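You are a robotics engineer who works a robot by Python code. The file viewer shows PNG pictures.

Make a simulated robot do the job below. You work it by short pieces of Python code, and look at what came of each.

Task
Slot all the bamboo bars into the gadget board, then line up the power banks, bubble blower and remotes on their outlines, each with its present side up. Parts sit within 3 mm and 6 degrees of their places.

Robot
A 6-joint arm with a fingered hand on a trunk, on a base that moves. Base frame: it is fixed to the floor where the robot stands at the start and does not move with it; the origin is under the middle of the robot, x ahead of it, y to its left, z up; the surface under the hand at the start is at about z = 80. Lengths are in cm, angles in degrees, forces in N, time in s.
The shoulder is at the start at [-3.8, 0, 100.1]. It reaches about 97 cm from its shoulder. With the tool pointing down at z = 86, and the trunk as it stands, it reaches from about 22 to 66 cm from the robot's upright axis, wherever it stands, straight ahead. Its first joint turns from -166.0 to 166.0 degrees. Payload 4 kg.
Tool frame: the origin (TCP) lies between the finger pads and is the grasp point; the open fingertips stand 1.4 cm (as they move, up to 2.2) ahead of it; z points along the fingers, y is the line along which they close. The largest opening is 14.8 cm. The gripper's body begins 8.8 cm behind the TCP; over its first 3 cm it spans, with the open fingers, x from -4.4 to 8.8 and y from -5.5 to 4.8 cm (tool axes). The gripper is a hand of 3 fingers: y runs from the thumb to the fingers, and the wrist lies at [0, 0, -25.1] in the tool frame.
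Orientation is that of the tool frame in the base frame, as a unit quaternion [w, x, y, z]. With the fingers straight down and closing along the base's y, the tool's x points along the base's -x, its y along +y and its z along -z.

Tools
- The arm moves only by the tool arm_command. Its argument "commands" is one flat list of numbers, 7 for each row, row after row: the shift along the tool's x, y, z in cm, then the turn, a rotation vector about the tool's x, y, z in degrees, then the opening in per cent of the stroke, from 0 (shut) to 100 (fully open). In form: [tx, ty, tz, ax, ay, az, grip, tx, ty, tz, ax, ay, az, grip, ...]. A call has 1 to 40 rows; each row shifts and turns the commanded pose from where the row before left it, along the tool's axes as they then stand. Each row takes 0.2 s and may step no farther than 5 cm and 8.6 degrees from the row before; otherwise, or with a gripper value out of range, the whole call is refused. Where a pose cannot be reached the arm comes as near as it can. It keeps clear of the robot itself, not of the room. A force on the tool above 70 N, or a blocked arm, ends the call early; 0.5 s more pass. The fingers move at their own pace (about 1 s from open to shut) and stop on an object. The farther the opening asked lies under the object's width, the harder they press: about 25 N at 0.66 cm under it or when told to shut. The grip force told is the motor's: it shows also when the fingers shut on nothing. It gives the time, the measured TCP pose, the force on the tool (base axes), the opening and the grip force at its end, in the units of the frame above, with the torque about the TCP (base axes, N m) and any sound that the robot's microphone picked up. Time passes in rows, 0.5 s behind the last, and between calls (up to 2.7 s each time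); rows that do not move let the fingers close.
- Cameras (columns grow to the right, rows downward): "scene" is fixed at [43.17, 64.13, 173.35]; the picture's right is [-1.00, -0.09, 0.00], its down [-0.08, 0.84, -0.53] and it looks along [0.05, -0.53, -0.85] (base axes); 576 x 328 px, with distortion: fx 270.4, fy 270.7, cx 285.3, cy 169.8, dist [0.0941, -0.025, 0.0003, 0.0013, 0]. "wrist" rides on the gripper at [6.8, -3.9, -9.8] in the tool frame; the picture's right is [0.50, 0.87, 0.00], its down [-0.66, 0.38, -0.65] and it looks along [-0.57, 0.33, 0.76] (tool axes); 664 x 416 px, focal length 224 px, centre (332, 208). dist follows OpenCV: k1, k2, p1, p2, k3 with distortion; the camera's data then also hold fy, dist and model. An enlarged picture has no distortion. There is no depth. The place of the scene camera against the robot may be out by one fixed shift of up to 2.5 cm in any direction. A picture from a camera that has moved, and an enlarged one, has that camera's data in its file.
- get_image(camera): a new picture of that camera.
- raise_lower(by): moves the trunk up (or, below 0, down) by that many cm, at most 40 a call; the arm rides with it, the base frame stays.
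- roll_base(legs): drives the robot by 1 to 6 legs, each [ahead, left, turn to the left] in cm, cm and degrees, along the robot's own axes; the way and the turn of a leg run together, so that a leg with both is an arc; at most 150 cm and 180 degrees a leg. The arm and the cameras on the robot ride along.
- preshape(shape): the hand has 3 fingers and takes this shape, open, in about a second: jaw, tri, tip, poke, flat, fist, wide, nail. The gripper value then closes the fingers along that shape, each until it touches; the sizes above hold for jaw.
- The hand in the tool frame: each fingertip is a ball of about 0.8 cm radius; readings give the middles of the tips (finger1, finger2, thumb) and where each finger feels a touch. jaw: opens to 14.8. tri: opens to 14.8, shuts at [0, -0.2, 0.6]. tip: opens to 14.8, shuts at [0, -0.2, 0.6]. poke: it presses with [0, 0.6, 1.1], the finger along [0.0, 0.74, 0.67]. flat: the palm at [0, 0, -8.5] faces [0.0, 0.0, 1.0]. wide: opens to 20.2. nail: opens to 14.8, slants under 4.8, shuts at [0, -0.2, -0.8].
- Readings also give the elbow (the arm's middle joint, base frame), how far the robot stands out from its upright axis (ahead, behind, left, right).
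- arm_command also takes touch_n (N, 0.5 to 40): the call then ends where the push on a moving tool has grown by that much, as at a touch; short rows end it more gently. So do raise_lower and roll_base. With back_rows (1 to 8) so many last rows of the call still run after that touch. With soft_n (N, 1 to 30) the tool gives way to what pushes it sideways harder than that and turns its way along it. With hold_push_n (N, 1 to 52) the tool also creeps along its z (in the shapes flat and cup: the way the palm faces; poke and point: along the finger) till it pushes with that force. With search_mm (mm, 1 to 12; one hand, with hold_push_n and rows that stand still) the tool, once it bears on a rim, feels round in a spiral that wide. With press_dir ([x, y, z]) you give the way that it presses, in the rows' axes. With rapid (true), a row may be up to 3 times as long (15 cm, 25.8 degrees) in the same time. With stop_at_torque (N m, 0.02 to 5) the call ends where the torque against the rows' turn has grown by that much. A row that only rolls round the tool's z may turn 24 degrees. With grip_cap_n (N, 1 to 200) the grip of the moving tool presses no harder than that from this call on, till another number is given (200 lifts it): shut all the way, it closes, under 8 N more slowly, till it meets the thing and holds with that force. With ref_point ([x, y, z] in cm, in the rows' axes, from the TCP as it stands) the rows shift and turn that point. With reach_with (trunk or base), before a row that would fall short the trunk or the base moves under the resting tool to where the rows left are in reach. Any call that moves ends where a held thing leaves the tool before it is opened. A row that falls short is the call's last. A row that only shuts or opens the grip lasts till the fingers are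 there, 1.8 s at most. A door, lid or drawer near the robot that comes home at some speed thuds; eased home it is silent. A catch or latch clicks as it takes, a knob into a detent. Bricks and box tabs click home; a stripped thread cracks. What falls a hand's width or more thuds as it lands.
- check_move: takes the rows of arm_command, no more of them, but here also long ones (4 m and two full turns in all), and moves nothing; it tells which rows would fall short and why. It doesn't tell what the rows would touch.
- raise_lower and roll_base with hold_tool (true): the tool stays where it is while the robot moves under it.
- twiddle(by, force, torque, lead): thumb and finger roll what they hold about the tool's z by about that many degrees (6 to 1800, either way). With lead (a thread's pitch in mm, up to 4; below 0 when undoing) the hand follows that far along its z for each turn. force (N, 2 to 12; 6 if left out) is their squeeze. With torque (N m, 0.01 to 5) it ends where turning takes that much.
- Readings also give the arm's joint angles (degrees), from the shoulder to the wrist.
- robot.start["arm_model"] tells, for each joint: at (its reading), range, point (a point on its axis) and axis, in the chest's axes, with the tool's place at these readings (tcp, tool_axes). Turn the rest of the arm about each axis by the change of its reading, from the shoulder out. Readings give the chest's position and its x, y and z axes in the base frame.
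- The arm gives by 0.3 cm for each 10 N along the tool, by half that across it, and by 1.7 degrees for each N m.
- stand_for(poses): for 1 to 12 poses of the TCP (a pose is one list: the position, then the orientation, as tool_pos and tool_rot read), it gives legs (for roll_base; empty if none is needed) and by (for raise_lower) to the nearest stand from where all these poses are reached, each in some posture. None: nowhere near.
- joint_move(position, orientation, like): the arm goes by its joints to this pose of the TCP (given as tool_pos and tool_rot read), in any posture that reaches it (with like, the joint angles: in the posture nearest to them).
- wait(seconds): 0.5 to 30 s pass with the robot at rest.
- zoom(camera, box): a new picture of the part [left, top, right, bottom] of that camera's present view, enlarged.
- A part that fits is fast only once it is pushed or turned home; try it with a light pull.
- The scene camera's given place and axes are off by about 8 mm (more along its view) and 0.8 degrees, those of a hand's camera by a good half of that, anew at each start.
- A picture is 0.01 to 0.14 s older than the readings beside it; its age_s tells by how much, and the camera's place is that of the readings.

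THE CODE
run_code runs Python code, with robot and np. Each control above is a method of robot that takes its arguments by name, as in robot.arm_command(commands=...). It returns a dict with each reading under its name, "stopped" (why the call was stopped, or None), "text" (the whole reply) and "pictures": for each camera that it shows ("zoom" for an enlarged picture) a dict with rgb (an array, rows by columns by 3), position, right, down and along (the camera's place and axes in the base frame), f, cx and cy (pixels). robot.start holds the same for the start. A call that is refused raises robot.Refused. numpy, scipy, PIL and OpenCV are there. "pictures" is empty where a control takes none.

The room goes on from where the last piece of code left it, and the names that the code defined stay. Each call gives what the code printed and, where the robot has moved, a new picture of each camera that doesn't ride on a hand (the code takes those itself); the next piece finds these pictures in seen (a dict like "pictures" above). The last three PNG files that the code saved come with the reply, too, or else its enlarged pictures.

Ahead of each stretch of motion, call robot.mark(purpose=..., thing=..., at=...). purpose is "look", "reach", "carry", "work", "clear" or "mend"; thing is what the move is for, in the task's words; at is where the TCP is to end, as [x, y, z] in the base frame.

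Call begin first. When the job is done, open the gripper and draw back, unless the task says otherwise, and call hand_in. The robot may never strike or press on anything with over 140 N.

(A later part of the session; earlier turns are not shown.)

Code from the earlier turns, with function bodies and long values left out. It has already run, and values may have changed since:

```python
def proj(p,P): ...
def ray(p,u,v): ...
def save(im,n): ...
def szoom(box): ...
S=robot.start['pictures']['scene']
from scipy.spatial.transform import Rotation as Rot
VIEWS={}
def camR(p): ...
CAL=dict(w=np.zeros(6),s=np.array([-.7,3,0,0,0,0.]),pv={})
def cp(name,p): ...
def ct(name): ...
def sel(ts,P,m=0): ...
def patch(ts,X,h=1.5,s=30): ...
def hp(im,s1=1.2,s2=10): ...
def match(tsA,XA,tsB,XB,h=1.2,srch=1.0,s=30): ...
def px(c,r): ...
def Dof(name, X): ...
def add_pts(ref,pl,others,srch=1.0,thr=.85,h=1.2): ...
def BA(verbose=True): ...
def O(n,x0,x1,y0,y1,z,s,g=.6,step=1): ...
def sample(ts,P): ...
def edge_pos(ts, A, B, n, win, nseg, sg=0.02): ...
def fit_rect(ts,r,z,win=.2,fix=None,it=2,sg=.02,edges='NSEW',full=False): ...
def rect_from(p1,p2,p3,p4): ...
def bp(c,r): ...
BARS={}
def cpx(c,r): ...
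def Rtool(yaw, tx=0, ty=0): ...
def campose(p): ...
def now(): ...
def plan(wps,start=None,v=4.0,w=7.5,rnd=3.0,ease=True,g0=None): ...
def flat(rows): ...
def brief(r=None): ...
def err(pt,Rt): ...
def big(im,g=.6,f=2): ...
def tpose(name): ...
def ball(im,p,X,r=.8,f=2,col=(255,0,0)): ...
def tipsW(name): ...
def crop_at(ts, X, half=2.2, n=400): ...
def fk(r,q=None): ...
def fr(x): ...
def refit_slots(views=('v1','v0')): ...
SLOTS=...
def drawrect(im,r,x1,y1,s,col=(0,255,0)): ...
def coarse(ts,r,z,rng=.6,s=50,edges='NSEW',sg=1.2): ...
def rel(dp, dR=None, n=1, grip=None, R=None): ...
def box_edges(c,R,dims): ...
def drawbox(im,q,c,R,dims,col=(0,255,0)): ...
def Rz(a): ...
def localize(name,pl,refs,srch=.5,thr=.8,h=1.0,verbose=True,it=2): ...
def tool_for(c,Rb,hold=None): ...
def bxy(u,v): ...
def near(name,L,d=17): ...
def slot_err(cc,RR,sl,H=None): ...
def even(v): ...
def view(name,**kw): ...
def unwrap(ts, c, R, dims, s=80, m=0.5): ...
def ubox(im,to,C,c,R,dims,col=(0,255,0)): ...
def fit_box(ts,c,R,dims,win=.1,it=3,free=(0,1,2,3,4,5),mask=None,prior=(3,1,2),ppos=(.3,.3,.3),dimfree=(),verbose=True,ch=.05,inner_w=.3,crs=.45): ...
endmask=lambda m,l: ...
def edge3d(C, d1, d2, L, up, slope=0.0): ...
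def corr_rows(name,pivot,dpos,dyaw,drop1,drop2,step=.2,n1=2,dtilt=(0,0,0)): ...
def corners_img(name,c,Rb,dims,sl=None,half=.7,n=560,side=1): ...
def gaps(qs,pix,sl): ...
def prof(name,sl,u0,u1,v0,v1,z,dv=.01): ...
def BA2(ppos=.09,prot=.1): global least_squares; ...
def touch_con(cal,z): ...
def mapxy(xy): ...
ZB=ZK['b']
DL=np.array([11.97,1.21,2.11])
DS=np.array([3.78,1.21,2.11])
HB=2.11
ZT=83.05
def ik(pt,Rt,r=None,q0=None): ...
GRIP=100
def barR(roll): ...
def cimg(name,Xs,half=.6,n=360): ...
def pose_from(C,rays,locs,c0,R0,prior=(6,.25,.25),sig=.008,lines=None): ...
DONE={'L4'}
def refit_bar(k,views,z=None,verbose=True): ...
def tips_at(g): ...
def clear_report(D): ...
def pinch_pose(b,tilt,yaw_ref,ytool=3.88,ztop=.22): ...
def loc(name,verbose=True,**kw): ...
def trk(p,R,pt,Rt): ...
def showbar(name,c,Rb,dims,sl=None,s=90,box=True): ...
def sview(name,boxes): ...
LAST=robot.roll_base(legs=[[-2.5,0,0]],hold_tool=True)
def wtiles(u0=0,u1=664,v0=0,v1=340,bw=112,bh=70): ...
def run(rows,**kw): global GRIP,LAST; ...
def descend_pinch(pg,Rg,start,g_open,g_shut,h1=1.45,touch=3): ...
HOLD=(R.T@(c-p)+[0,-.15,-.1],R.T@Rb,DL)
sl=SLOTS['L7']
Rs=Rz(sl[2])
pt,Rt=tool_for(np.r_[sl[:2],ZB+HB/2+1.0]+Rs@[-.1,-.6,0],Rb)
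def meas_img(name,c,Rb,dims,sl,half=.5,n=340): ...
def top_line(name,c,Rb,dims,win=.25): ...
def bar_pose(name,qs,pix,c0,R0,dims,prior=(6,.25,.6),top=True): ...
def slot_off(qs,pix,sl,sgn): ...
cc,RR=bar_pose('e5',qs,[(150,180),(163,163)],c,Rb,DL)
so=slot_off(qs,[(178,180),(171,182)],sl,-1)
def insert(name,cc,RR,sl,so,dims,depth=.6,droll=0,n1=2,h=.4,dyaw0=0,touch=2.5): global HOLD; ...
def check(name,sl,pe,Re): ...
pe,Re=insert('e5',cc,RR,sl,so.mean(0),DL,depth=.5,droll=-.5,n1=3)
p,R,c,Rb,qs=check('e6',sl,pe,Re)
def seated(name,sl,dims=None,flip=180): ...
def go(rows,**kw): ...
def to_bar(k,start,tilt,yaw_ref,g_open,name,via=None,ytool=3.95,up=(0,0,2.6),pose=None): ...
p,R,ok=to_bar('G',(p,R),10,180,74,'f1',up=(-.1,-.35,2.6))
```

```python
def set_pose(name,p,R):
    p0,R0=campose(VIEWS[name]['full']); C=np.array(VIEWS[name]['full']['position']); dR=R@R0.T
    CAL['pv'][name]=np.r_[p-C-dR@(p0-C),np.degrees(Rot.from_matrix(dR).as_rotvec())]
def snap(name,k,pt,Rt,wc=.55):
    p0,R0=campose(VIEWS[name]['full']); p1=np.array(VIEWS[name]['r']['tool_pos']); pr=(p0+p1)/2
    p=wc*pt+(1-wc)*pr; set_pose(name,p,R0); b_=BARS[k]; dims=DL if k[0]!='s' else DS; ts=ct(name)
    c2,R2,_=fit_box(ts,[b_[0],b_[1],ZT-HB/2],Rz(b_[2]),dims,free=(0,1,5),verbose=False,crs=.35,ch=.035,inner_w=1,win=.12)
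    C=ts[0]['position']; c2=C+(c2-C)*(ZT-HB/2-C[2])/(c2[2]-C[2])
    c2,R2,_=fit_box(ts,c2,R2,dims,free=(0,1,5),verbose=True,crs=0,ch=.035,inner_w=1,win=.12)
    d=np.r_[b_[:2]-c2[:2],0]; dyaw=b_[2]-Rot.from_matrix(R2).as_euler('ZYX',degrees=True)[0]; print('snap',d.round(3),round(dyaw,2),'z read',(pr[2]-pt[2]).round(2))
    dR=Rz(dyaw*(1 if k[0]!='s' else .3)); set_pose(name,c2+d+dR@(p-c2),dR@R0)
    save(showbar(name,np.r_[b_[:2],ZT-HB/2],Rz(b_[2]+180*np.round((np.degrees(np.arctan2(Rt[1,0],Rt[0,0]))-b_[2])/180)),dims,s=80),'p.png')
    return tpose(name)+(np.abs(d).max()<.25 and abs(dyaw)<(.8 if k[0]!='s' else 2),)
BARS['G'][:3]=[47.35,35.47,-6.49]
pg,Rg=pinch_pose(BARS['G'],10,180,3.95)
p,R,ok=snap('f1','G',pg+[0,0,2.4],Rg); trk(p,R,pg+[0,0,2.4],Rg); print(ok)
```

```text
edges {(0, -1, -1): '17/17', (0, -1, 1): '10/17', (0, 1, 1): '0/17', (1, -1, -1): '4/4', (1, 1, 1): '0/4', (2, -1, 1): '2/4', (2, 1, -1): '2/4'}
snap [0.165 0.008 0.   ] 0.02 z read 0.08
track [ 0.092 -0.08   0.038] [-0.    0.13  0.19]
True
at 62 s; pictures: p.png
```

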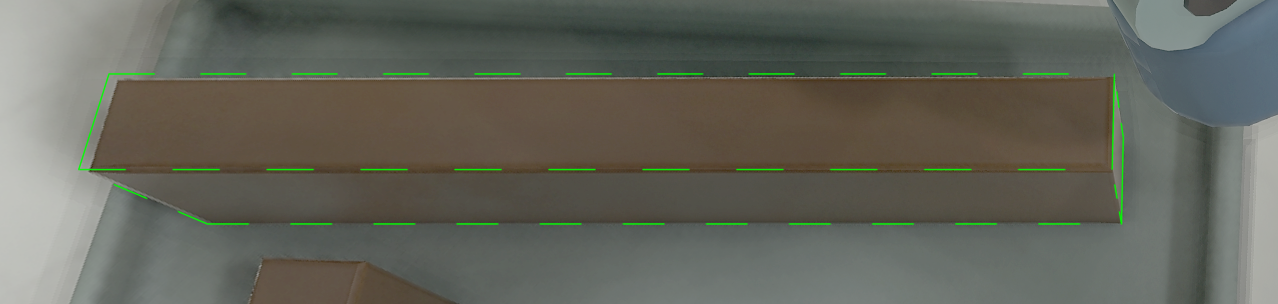

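```python
def carry(k,slk,pg,Rg,yaw_ref,via=None,h=1.0,off=(0,0),dh=(0,-.17,-.15),lift=4.0):
    global HOLD,sl,Rs,pt,Rt
    b_=BARS[k]; dims=DL if k[0]!='s' else DS; Rb=Rz(np.degrees(np.arctan2(Rg[1,0],Rg[0,0])))
    HOLD=(Rg.T@(np.r_[b_[:2],ZT-HB/2]-pg)+dh,Rg.T@Rb,dims)
    sl=SLOTS[slk]; Rs=Rz(sl[2]); yaw=sl[2]+180*np.round((yaw_ref-sl[2])/180)
    pt,Rt=tool_for(np.r_[sl[:2],ZB+HB/2+h]+[off[0],off[1],0],Rz(yaw))
    robot.mark(purpose='carry',thing=('short' if k[0]=='s' else 'long')+' bamboo bar',at=(pt-[off[0],off[1],h+.7]).round(1).tolist())
    rows,D=plan([(pg+[0,0,1.2],Rg,GRIP,.7),(pg+[0,0,lift],Rg,GRIP,1.6)]+(via or [])+[(pt+[-.5,0,2.2],Rt,GRIP),(pt,Rt,GRIP,1.4)],start=(pg,Rg),rnd=2)
    go(rows); brief()
def hover_meas(name):
    global c,Rb,qs,p,R
    p,R=loc(name); trk(p,R,pt,Rt); c=p+R@HOLD[0]; Rb=R@HOLD[1]
    im,qs=meas_img(name,c,Rb,HOLD[2],sl); b=showbar(name,c,Rb,HOLD[2],sl,s=im.shape[1]/(HOLD[2][0]+4) if HOLD[2][0]>5 else 100)
    W=max(im.shape[1],b.shape[1]); save(np.vstack([np.pad(x,((0,0),(0,W-x.shape[1]),(0,0))) for x in(im,b)]),'a.png')
if descend_pinch(pg,Rg,(p+[0,0,.07],R),74,66):
    carry('G','L6',pg,Rg,180); hover_meas('f2')
```

```text
t 64.8 stop None p [46.74 31.66 83.88] F [-0.3, -1.3, 0.0] M [0.0, 0.01, -0.03] gap 13.04 ff 0.0 tips [[6.71, 3.41, 0.64], [-6.71, 3.45, 0.6], [0.01, -7.03, 0.83]] {'touch': [[6.02, 3.45, 0.37], [-6.01, 3.47, 0.33], None]}
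t 68.0 stop None p [72.78 36.42 85.57] F [0.6, 0.1, -0.3] M [-0.03, 0.01, 0.0] gap 13.45 ff 0.0 tips [[6.61, 3.74, 0.56], [-6.6, 3.76, 0.56], [-0.01, -7.4, 0.62]] {'touch': [[5.94, 3.81, 0.37], [-5.93, 3.78, 0.41], None]}
f2 n 17 corr [ 0.123 -0.02  -0.042 -0.008  0.067 -0.08 ] rms 0.007
track [-0.052  0.021 -0.16 ] [ 0.05 -0.11 -0.02]
at 68 s; pictures: scene, a.png
```

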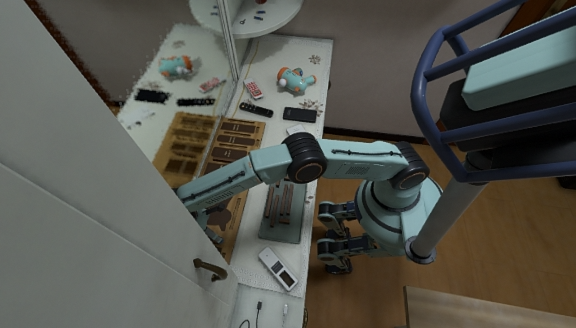

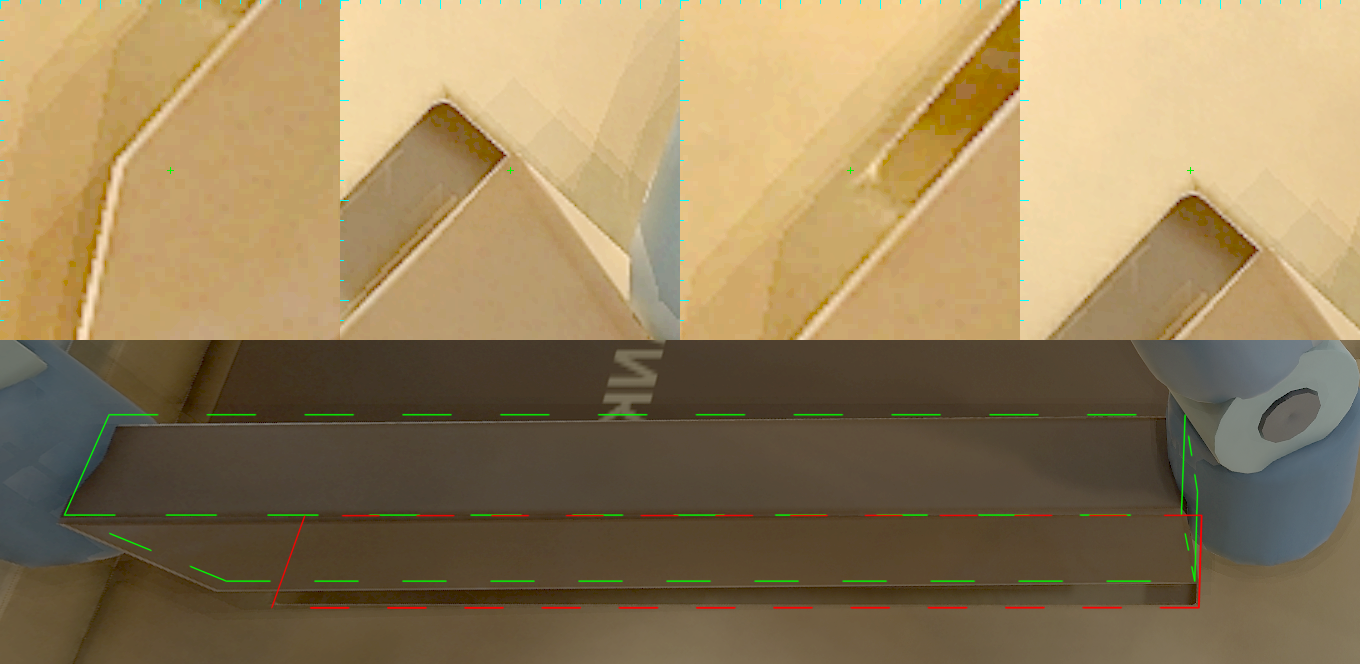

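```python
def solve(name,pb,ps,**kw):
    global cc,RR,so
    dims=HOLD[2]; cc,RR=bar_pose(name,qs,pb,c,Rb,dims,**kw); so=slot_off(qs,ps,sl,np.sign(Rb[:,0]@Rs[:,0]))
    e,ro=slot_err(cc,RR,sl,HB); print('slot off',so.round(3).tolist(),'in tool',(R.T@(cc-p)).round(3),'foot',e.round(3),ro.round(2))
    return abs(so[0]-so[1]).max()<.06 and np.abs(e[:2]).max()<.5 and abs(ro[0])<6
if solve('f2',[(114,161),(170,151)],[(186,181),(171,187)]):
    pe,Re=insert('f2',cc,RR,sl,so.mean(0),DL,depth=.6)
    p,R,c,Rb,qs=check('f3',sl,pe,Re)
```

```text
res 0.1 ntop 10
slot off [[0.009, 0.072], [0.035, 0.051]] in tool [0.06  3.744 1.005] foot [-0.107 -0.136  0.979] [-1.34 -0.09 -0.53]
t 69.9 stop None p [72.99 36.49 84.08] F [-0.6, -0.3, 0.0] M [-0.02, 0.03, 0.02] gap 13.33 ff 0.0 tips [[6.54, 3.67, 0.55], [-6.64, 3.78, 0.51], [-0.01, -7.4, 0.62]] {'touch': [[6.03, 3.76, 0.43], [-5.98, 3.74, 0.4], None]}
f3 n 17 corr [ 0.104  0.02  -0.033  0.003  0.026  0.01 ] rms 0.004
track [ 0.02  -0.062  0.101] [ 0.03  0.07 -0.03]
foot [array([ 0.045,  0.003, -0.497]), array([-1.308, -0.029, -0.032])]
at 70 s; pictures: scene, a.png
```

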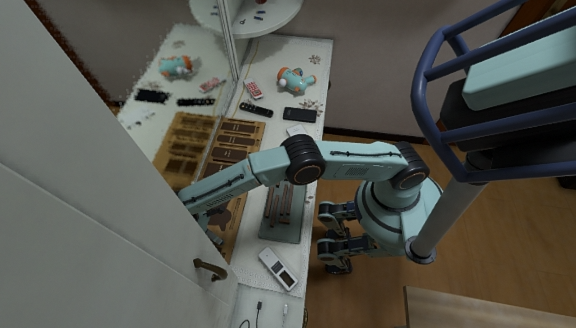

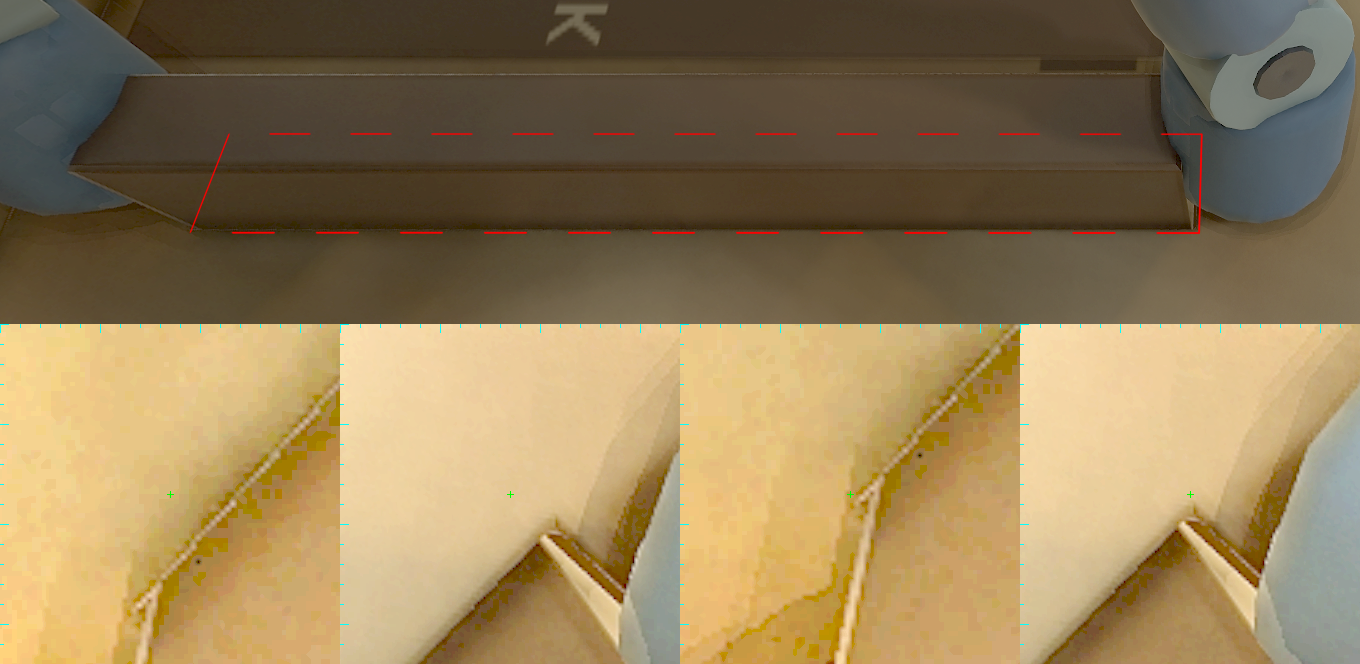

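```python
def release(p,R,g=77,back=.15,side=.5,wait=4):
    robot.mark(purpose='clear',thing='bamboo bar',at=(p+[0,0,3]).round(1).tolist())
    y=R[:,1]*[1,1,0]; y/=np.linalg.norm(y); d=-side*y+[-back,0,0]
    run(rel(d*.5+[0,0,.05],None,1,(GRIP+g)/2+1,R=R)+rel(d*.5,None,1,g,R=R)+[[0]*6+[g]]*wait); brief()
    t=LAST.get('touch'); return p+d+[0,0,.05],R,(t is None or all(x is None for x in t))
def to_bar(k,start,tilt,yaw_ref,g_open,name,via=None,ytool=3.95,up=(0,0,2.6),pose=None,hv=2.4):
    global pg,Rg
    pg,Rg=(pose or pinch_pose)(BARS[k],tilt,yaw_ref,ytool); p,R=start
    robot.mark(purpose='reach',thing=('short' if k[0]=='s' else 'long')+' bamboo bar',at=pg.round(1).tolist())
    up=np.array(up,float)
    wps=[(p+up*.5,R,GRIP,.8),(p+up*1.5,R,GRIP,1.6)]+(via or [])+[(pg+[0,0,hv+1.8],Rg,g_open),(pg+[0,0,hv],Rg,g_open,1.6)]
    rows,D=plan(wps,start=start,rnd=2); go(rows); brief()
    view(name); p,R,ok=snap(name,k,pg+[0,0,hv],Rg); trk(p,R,pg+[0,0,hv],Rg)
    return p,R,ok
p,R,free=release(p,R)
view('f4'); set_pose('f4',p,R); save(np.vstack([seated('f4',sl),seated('f4',SLOTS['L7'])]),'a.png')
if free:
    DONE.add('L6'); p,R,ok=to_bar('B',(p,R),10,90,74,'b1'); print(ok)
```

```text
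t 71.3 stop None p [72.81 36.07 84.13] F [0.3, 0.1, 0.0] M [-0.02, -0.03, 0.01] gap 15.13 ff 0.0 tips [[7.42, 4.31, 0.45], [-7.28, 4.33, 0.43], [-0.06, -8.58, 0.42]] {}
t 75.3 stop None p [46.05 27.7  86.34] F [0.3, -0.1, 0.3] M [-0.01, -0.01, 0.01] gap 14.62 ff 0.0 tips [[7.22, 4.09, 0.53], [-7.15, 4.08, 0.49], [0.02, -8.31, 0.54]] {}
edges {(0, -1, 1): '13/17', (0, 1, -1): '13/17', (0, 1, 1): '16/17', (1, -1, 1): '4/4', (1, 1, -1): '3/4', (2, -1, 1): '4/4', (2, 1, -1): '4/4'}
snap [-0.023 -0.011  0.   ] -0.1 z read 0.01
track [-0.053 -0.038  0.005] [ 0.02 -0.33  0.1 ]
True
at 75 s; pictures: scene, a.png, p.png
```

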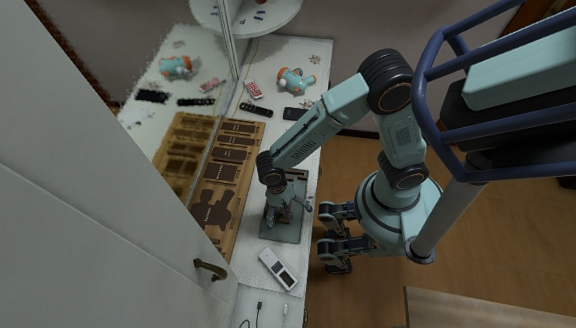

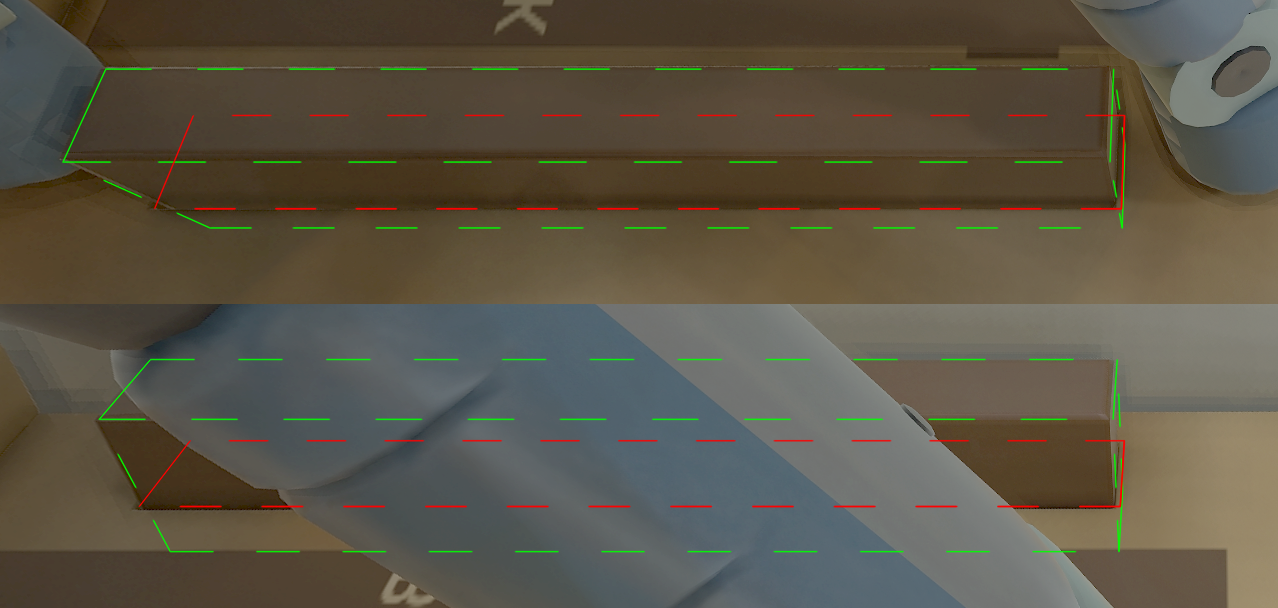

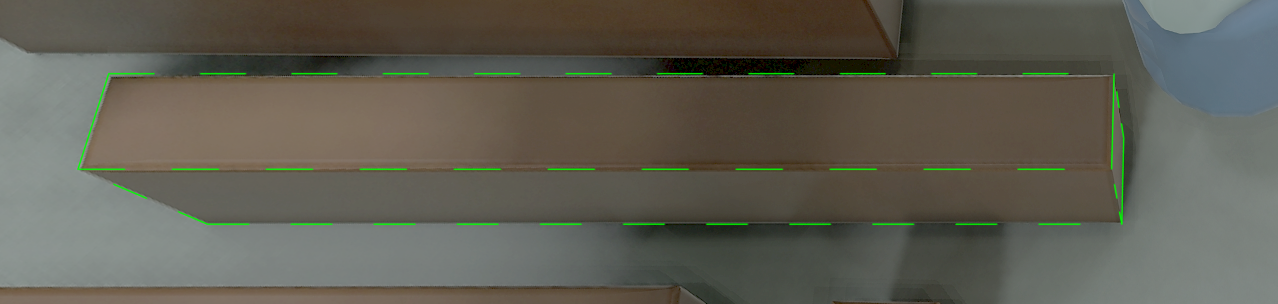

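```python
if descend_pinch(pg,Rg,(p,R),74,66):
    carry('B','L8',pg,Rg,90,dh=(.04,-.2,-.2)); hover_meas('b2')
```

```text
t 78.6 stop None p [45.97 27.87 83.88] F [0.3, 0.3, -0.7] M [-0.04, 0.0, -0.01] gap 12.98 ff 0.0 tips [[6.75, 3.63, 0.49], [-6.71, 3.6, 0.47], [0.07, -7.37, 0.58]] {'touch': [[5.99, 3.62, 0.32], [-6.01, 3.62, 0.47], None]}
t 81.3 stop None p [60.22 29.78 85.64] F [-0.7, 0.2, -0.5] M [0.03, 0.01, 0.04] gap 13.45 ff 0.2 tips [[6.55, 3.75, 0.58], [-6.64, 3.73, 0.62], [0.07, -7.37, 0.58]] {'touch': [[6.06, 3.81, 0.37], [-6.01, 3.82, 0.4], None]}
b2 n 9 corr [ 0.099  0.013 -0.11  -0.028  0.056 -0.006] rms 0.006
track [-0.008 -0.048 -0.093] [-0.09  0.2   0.  ]
at 81 s; pictures: scene, a.png
```

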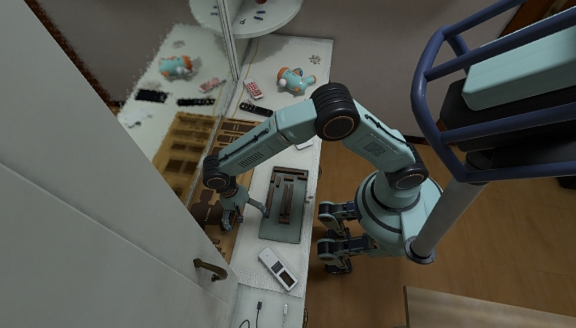

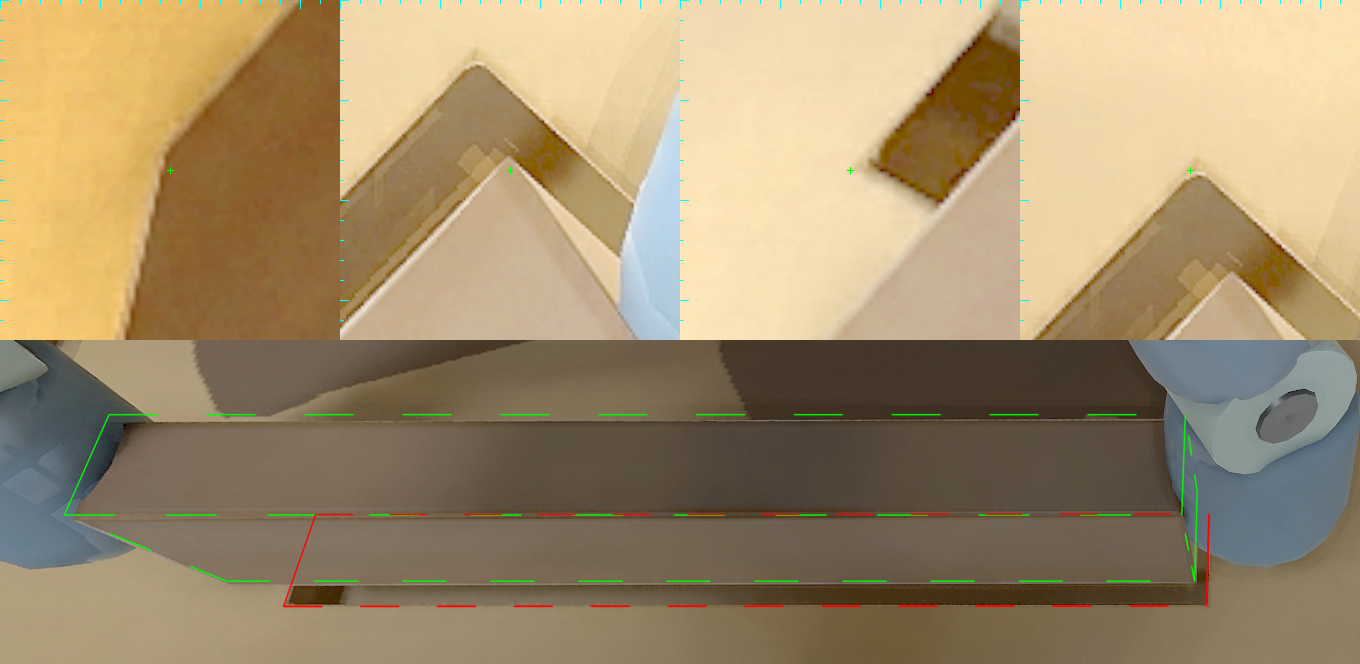

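```python
def insert_and_check(name,name2,depth=.6,**kw):
    global p,R,c,Rb,qs
    pe,Re=insert(name,cc,RR,sl,so.mean(0),HOLD[2],depth=depth,**kw)
    p,R,c,Rb,qs=check(name2,sl,pe,Re)
    return slot_err(c,Rb,sl,HB)[0][2]<-.35
if solve('b2',[(158,150),(169,155)],[(187,166),(178,168)]):
    if insert_and_check('b2','b3'):
        p,R,free=release(p,R,back=0); print(free)
        view('b4'); set_pose('b4',p,R); save(seated('b4',sl,flip=0),'b.png')
```

```text
res 0.3 ntop 10
slot off [[0.045, -0.044], [0.02, -0.026]] in tool [0.081 3.812 1.079] foot [-0.012  0.074  0.89 ] [ 0.38  0.09 -0.16]
t 83.2 stop None p [60.22 29.93 84.19] F [0.3, -0.5, -1.0] M [0.02, 0.0, -0.01] gap 13.27 ff 0.0 tips [[6.62, 3.8, 0.57], [-6.54, 3.68, 0.52], [0.07, -7.37, 0.58]] {'touch': [[6.02, 3.75, 0.36], [-5.97, 3.72, 0.31], None]}
b3 n 11 corr [ 0.151 -0.08  -0.178 -0.082  0.115  0.024] rms 0.005
track [-0.066  0.016 -0.025] [-0.02 -0.03 -0.18]
foot [array([ 0.033,  0.031, -0.624]), array([ 0.355,  0.102, -0.18 ])]
t 84.7 stop None p [59.86 29.88 84.13] F [0.7, 0.4, 0.5] M [-0.01, -0.01, 0.03] gap 15.27 ff 0.2 tips [[7.47, 4.24, 0.38], [-7.47, 4.3, 0.42], [0.03, -8.6, 0.4]] {}
True
at 85 s; pictures: scene, a.png, b.png
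```

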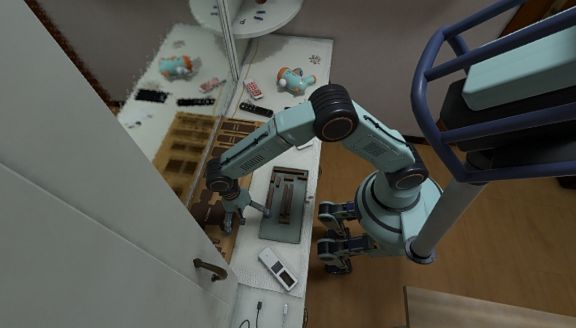

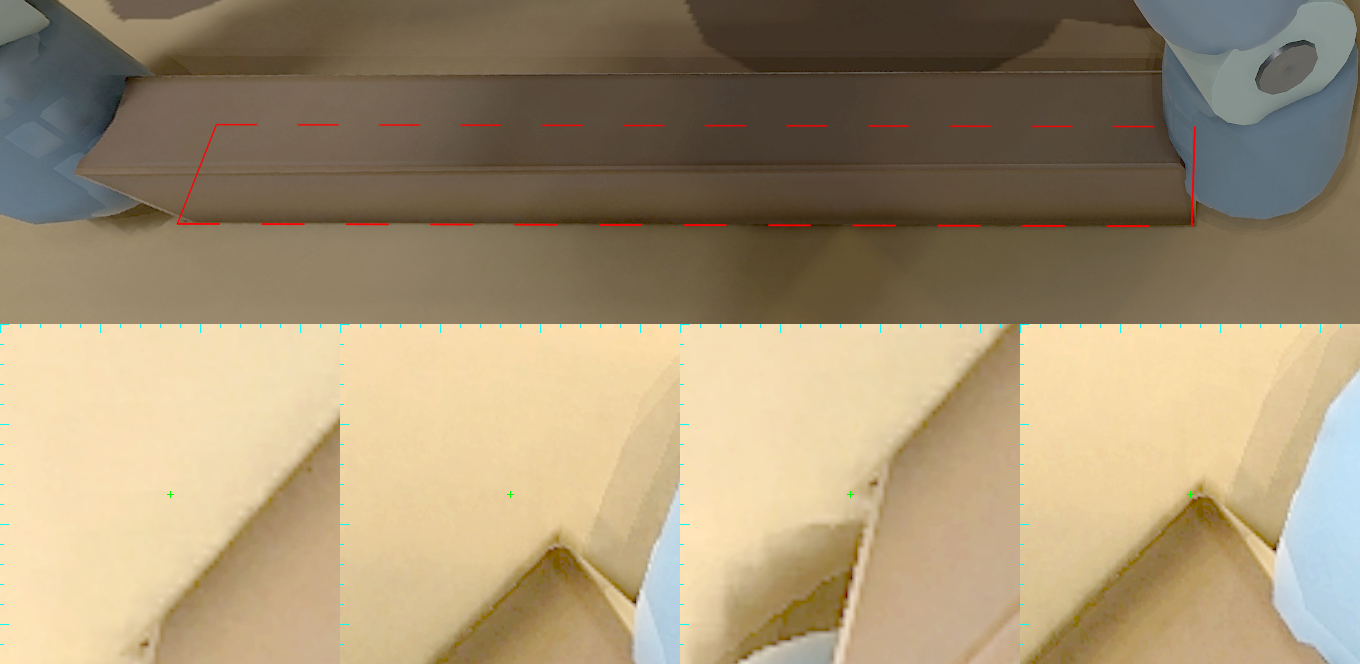

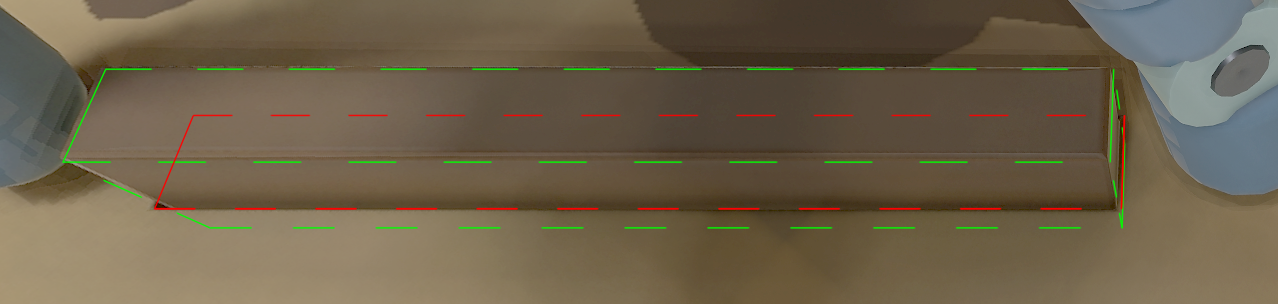

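```python
DONE.add('L8')
ZTIP=1.2
def short_pose(b,tilt,yaw_ref,ytool=1.55,below=.38):
    yaw=b[2]+180*np.round((yaw_ref-b[2])/180); Rg=Rtool(yaw,tilt)
    return np.array([b[0],b[1],ZT-below])-Rg@[0,ytool,ZTIP],Rg
p,R,ok=to_bar('s1',(p,R),4,0,27,'c1',ytool=1.55,pose=short_pose,up=(0,0,3),hv=2.6); print(ok,LAST['joint angles'])
save(big(VIEWS['c1']['full']['rgb'],.5),'b.png')
uv,_=proj(cp('s0',S),p); save(big(szoom([int(uv[0])-48,int(uv[1])-32,int(uv[0])+48,int(uv[1])+22])['rgb'],.5),'c.png')
```

```text
t 88.8 stop None p [46.09 32.86 86.57] F [0.4, 0.3, -0.1] M [0.02, 0.01, -0.01] gap 5.52 ff 0.1 tips [[3.06, 1.77, 0.59], [-3.01, 1.76, 0.62], [0.01, -3.61, 0.66]] {}
edges {(0, -1, 1): '1/5', (0, 1, -1): '5/5', (0, 1, 1): '1/5', (1, -1, 1): '3/4', (1, 1, -1): '4/4', (1, 1, 1): '1/4', (2, -1, 1): '4/4', (2, 1, -1): '2/3', (2, 1, 1): '4/4'}
snap [-0.077  0.009  0.   ] 0.67 z read 0.03
track [-0.071  0.018  0.013] [-0.11 -0.16  0.41]
True [-24.2, 4.8, 0.0, 123.9, -1.8, 39.3, 116.8]
at 89 s; pictures: scene, p.png, b.png, c.png
```

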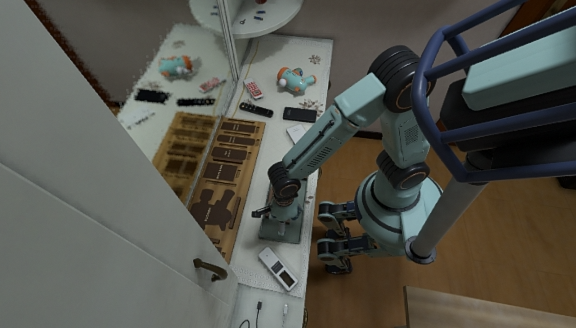

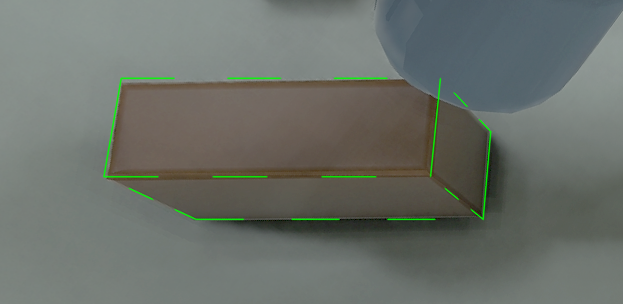

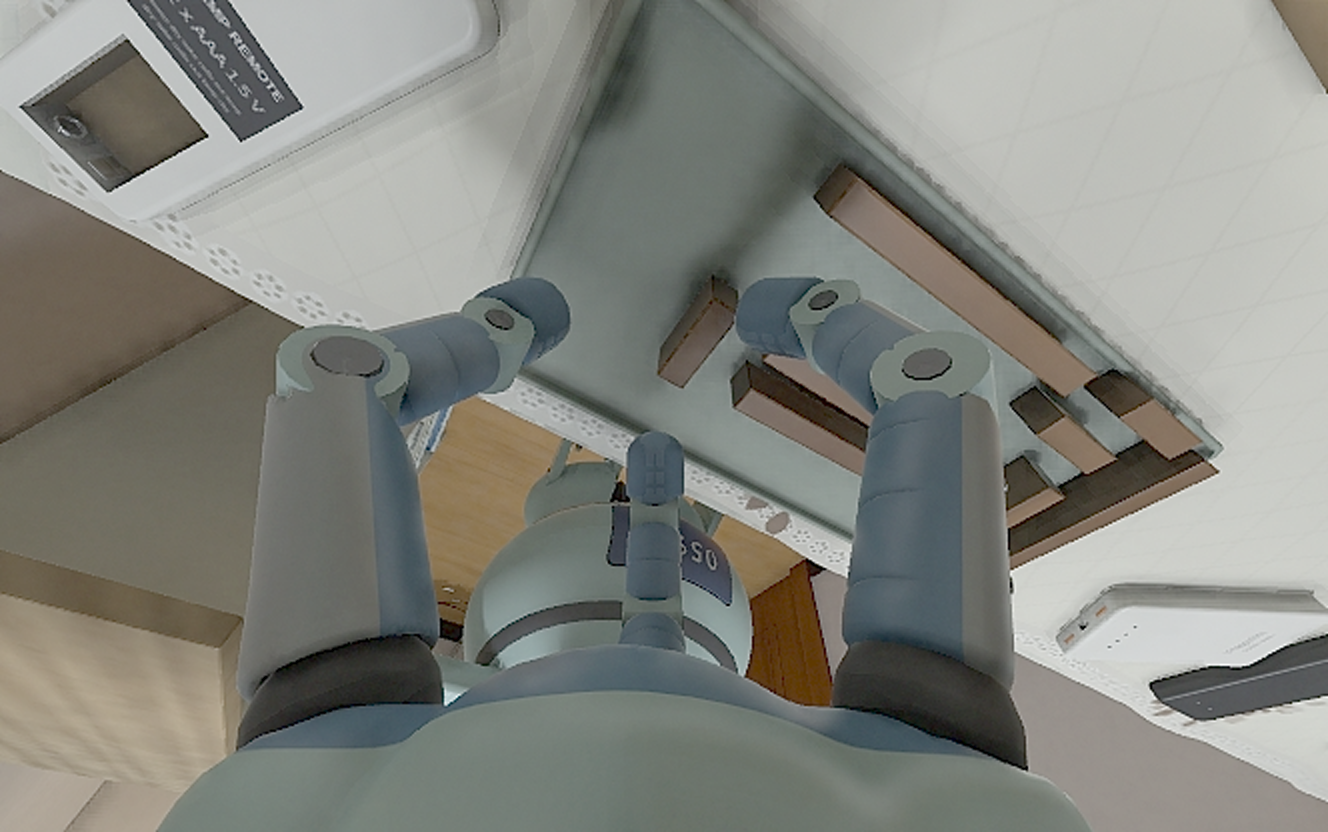

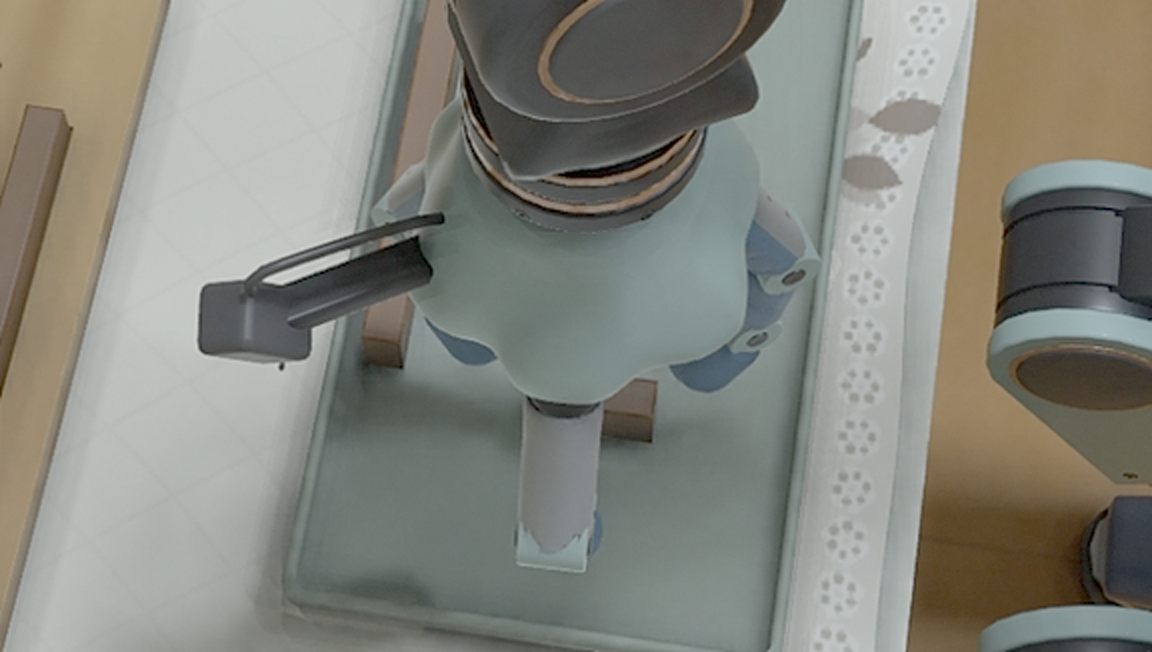

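```python
ZTIP=.6
f_=cp('c1',VIEWS['c1']['full']); C_=R.T@(f_['position']-p)
for nm,u,az,sg_ in(('f1 knuckle',(926,363),30,-1),('f1 distal',(822,299),30,-1),('th knuckle',(347,354),-90,1),('th distal',(499,319),-90,1)):
    d=R.T@ray(f_,u[0]/2,u[1]/2); er=np.array([np.cos(np.radians(az)),np.sin(np.radians(az)),0]); et=np.cross([0,0,1],er); X=C_+d*(sg_*1.0-C_@et)/(d@et); print(nm,round(X@er,2),round(X[2],2))
pg,Rg=short_pose(BARS['s1'],4,0,1.55)
if descend_pinch(pg,Rg,(p,R),27,19):
    carry('s1','S3',pg,Rg,90,dh=(.04,-.12,-.1)); hover_meas('c2'); save(big(VIEWS['c2']['full']['rgb'],.5),'b.png')
```

```text
f1 knuckle 5.89 -4.34
f1 distal 5.01 -1.18
th knuckle 6.15 -4.31
th distal 4.43 -1.58
t 92.1 stop None p [46.12 32.76 83.41] F [0.4, 0.0, 0.0] M [0.04, -0.01, 0.01] gap 3.86 ff 0.1 tips [[2.6, 1.13, 0.59], [-2.63, 1.17, 0.57], [0.05, -2.5, 0.46]] {'touch': [[1.88, 1.03, 0.55], [-1.87, 1.15, 0.7], None]}
t 96.4 stop None p [61.62  4.4  85.15] F [0.0, 0.8, -0.9] M [0.03, -0.01, -0.01] gap 3.83 ff 0.1 tips [[2.42, 1.45, 0.57], [-2.5, 1.4, 0.59], [0.03, -2.7, 0.56]] {'touch': [[1.9, 1.37, 0.59], [-1.93, 1.42, 0.58], None]}
c2 n 14 corr [ 0.054 -0.016 -0.036  0.002  0.207  0.003] rms 0.008
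track [-0.084 -0.009 -0.078] [ 0.13  0.36 -0.24]
at 96 s; pictures: scene, a.png, b.png
```

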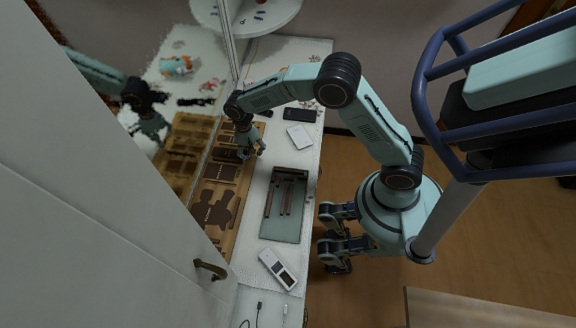

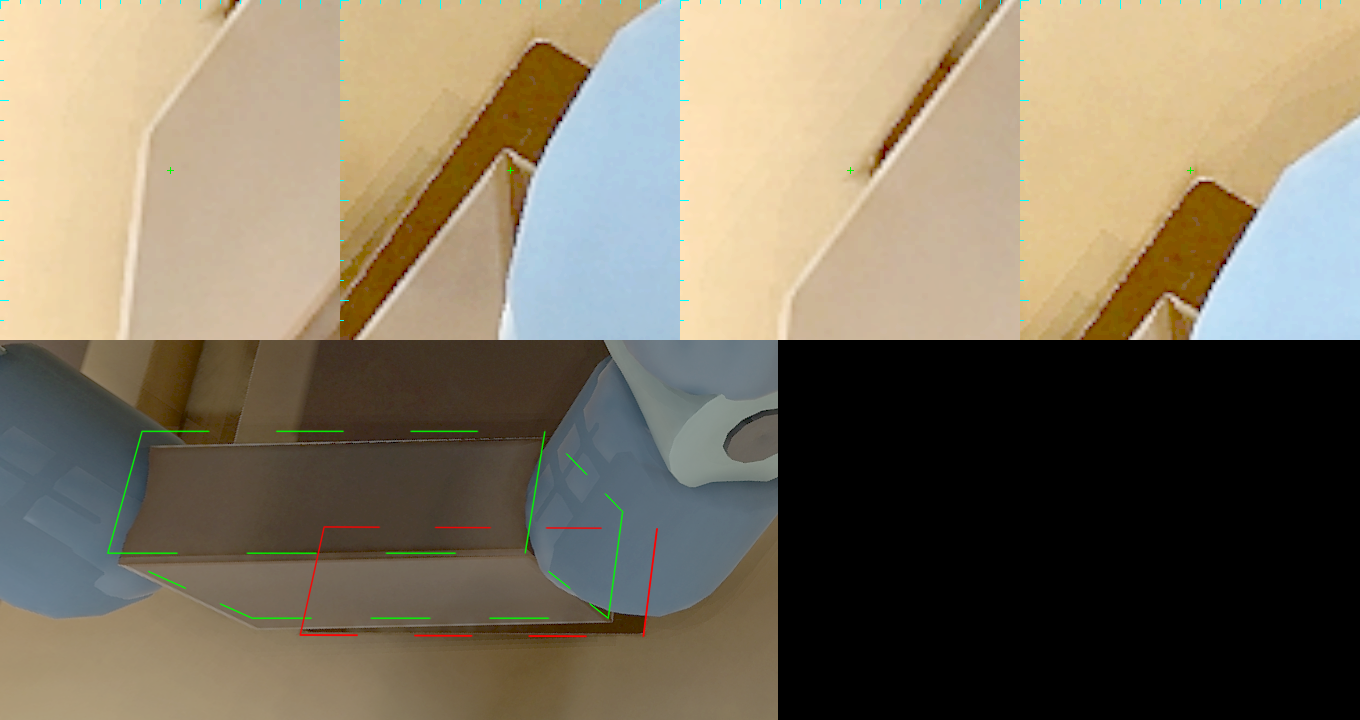

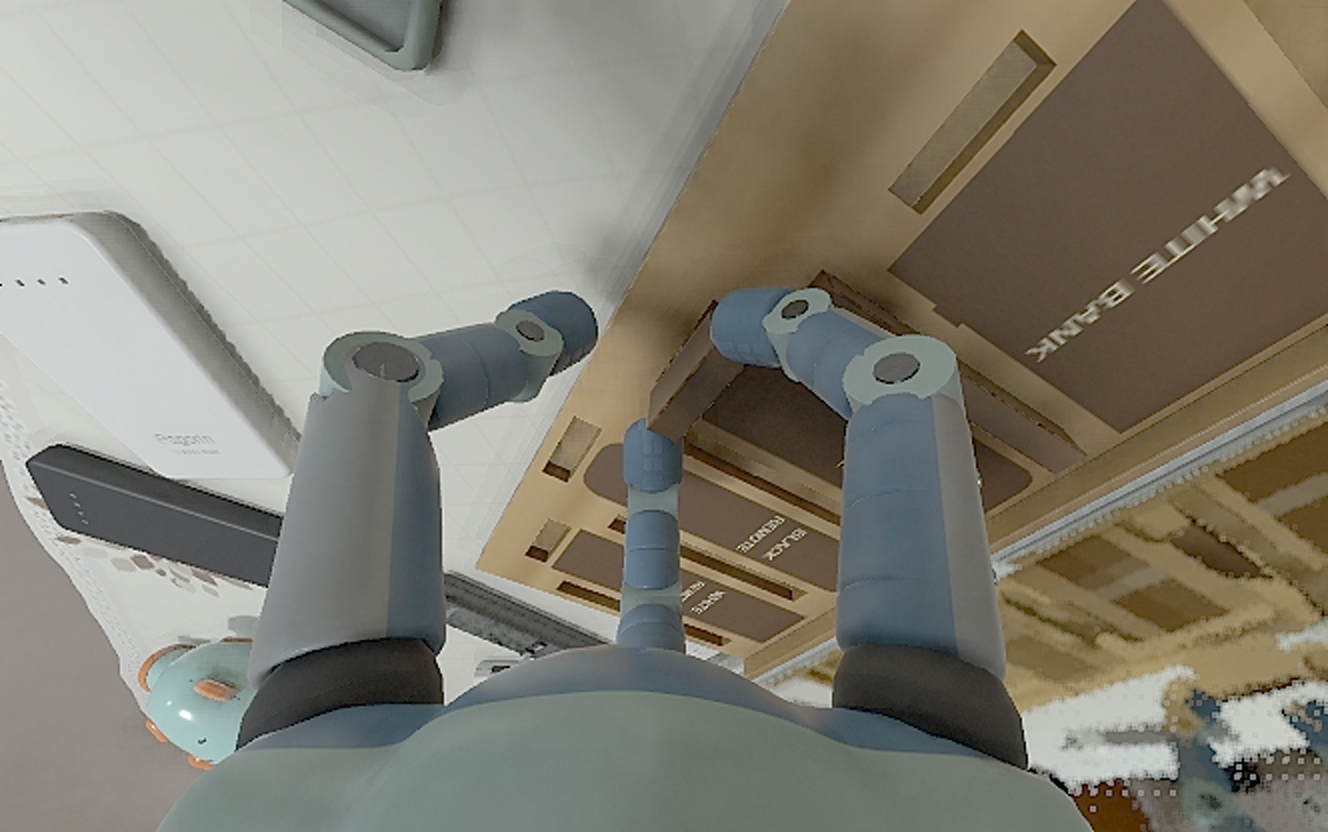

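```python
okk=solve('c2',[(142,132),(166,149)],[(186,178),(181,174)],prior=(6,.8,2))
save(showbar('c2',cc,RR,DS,sl,s=140),'b.png')
```

```text
res 0.6 ntop 8
slot off [[-0.0, -0.066], [0.007, -0.046]] in tool [0.09  1.391 1.193] foot [0.035 0.197 0.9  ] [ 1.03 -0.16 -1.58]
at 96 s; pictures: b.png
```

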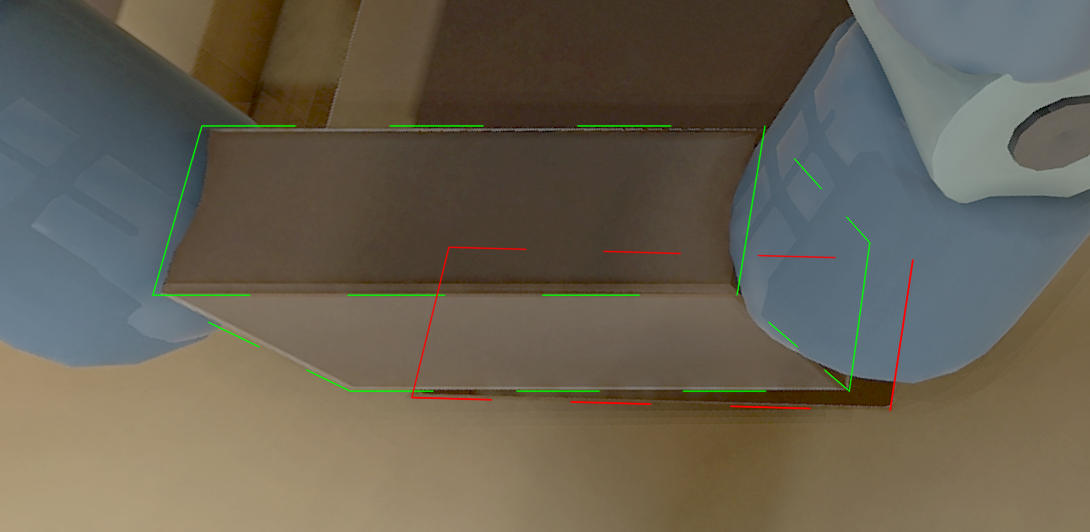

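```python
ok=insert_and_check('c2','c3',depth=.65); print(ok)
```

```text
t 98.5 stop None p [61.96  4.17 83.66] F [0.0, 0.9, -0.9] M [-0.02, -0.02, 0.01] gap 3.81 ff 0.2 tips [[2.47, 1.4, 0.52], [-2.46, 1.41, 0.57], [0.03, -2.7, 0.56]] {'touch': [[1.9, 1.32, 0.55], [-1.95, 1.47, 0.69], None]}
c3 n 12 corr [-0.049  0.113 -0.048  0.023  0.123 -0.066] rms 0.007
track [-0.015 -0.019  0.052] [-0.02 -0.02 -0.29]
foot [array([-0.025, -0.044, -0.598]), array([ 1.014, -0.13 , -0.291])]
True
at 99 s; pictures: scene, a.png
```

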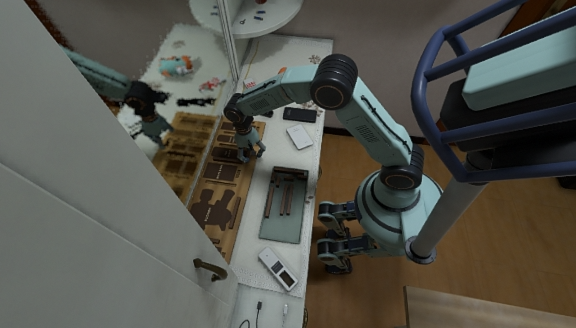

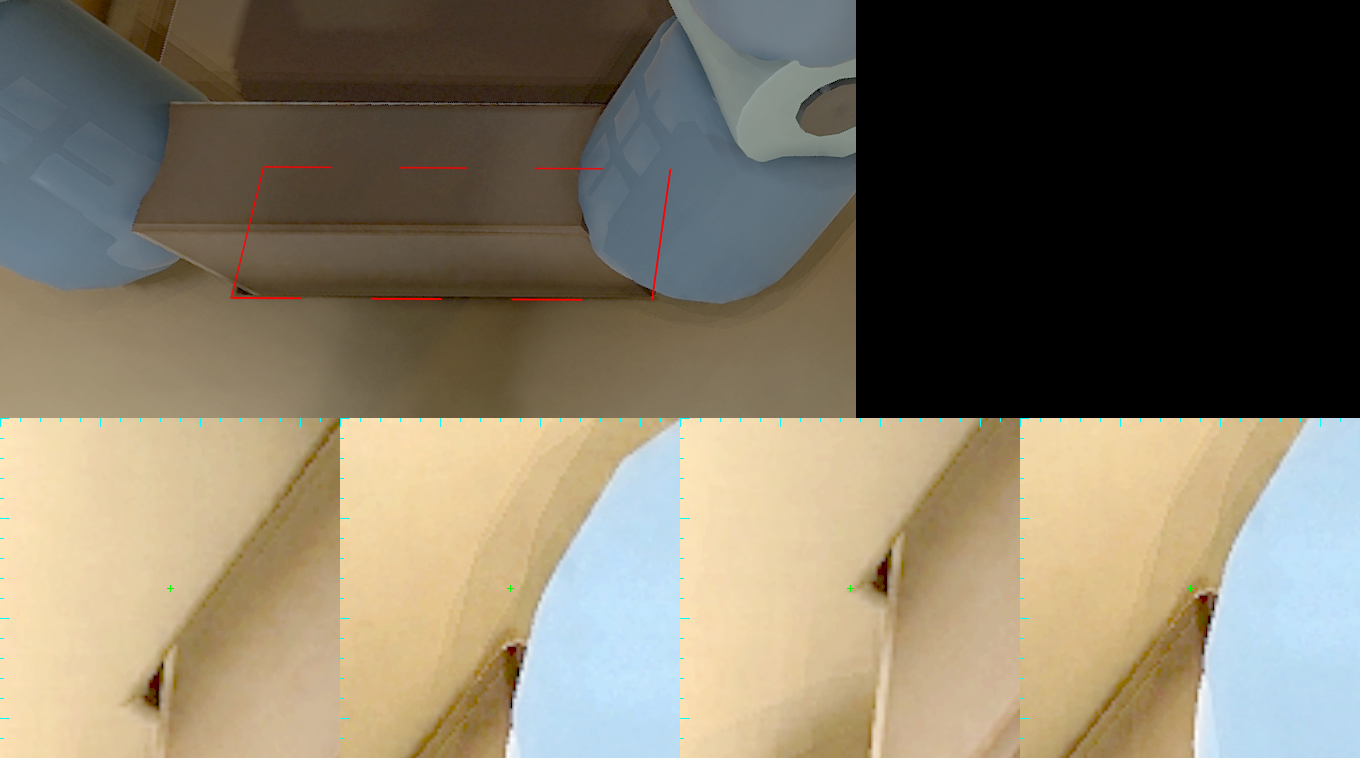

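```python
p,R,free=release(p,R,g=30,back=0,side=.55,wait=3)
view('c4'); set_pose('c4',p,R); save(seated('c4',sl,DS,0),'a.png')
if free:
    DONE.add('S3'); p,R,ok=to_bar('H',(p,R),10,180,73,'d1',ytool=4.08); print(ok)
```

```text
t 100.0 stop None p [61.36  4.28 83.76] F [-0.3, -0.2, 0.3] M [-0.01, 0.02, 0.0] gap 6.02 ff 0.0 tips [[3.23, 2.01, 0.61], [-3.29, 1.98, 0.58], [-0.02, -3.75, 0.61]] {}
t 104.0 stop None p [45.84  6.21 86.4 ] F [0.1, 0.5, 0.0] M [0.03, -0.02, -0.02] gap 14.78 ff 0.0 tips [[7.11, 4.18, 0.53], [-7.1, 4.13, 0.67], [-0.02, -8.21, 0.6]] {}
edges {(0, -1, -1): '16/17', (0, -1, 1): '10/17', (0, 1, 1): '0/17', (1, -1, -1): '3/4', (1, 1, 1): '0/4', (2, -1, 1): '4/4', (2, 1, -1): '4/4'}
snap [0.033 0.082 0.   ] -0.04 z read -0.01
track [ 0.038 -0.001 -0.004] [-0.01 -0.03  0.07]
True
at 104 s; pictures: scene, a.png, p.png
```

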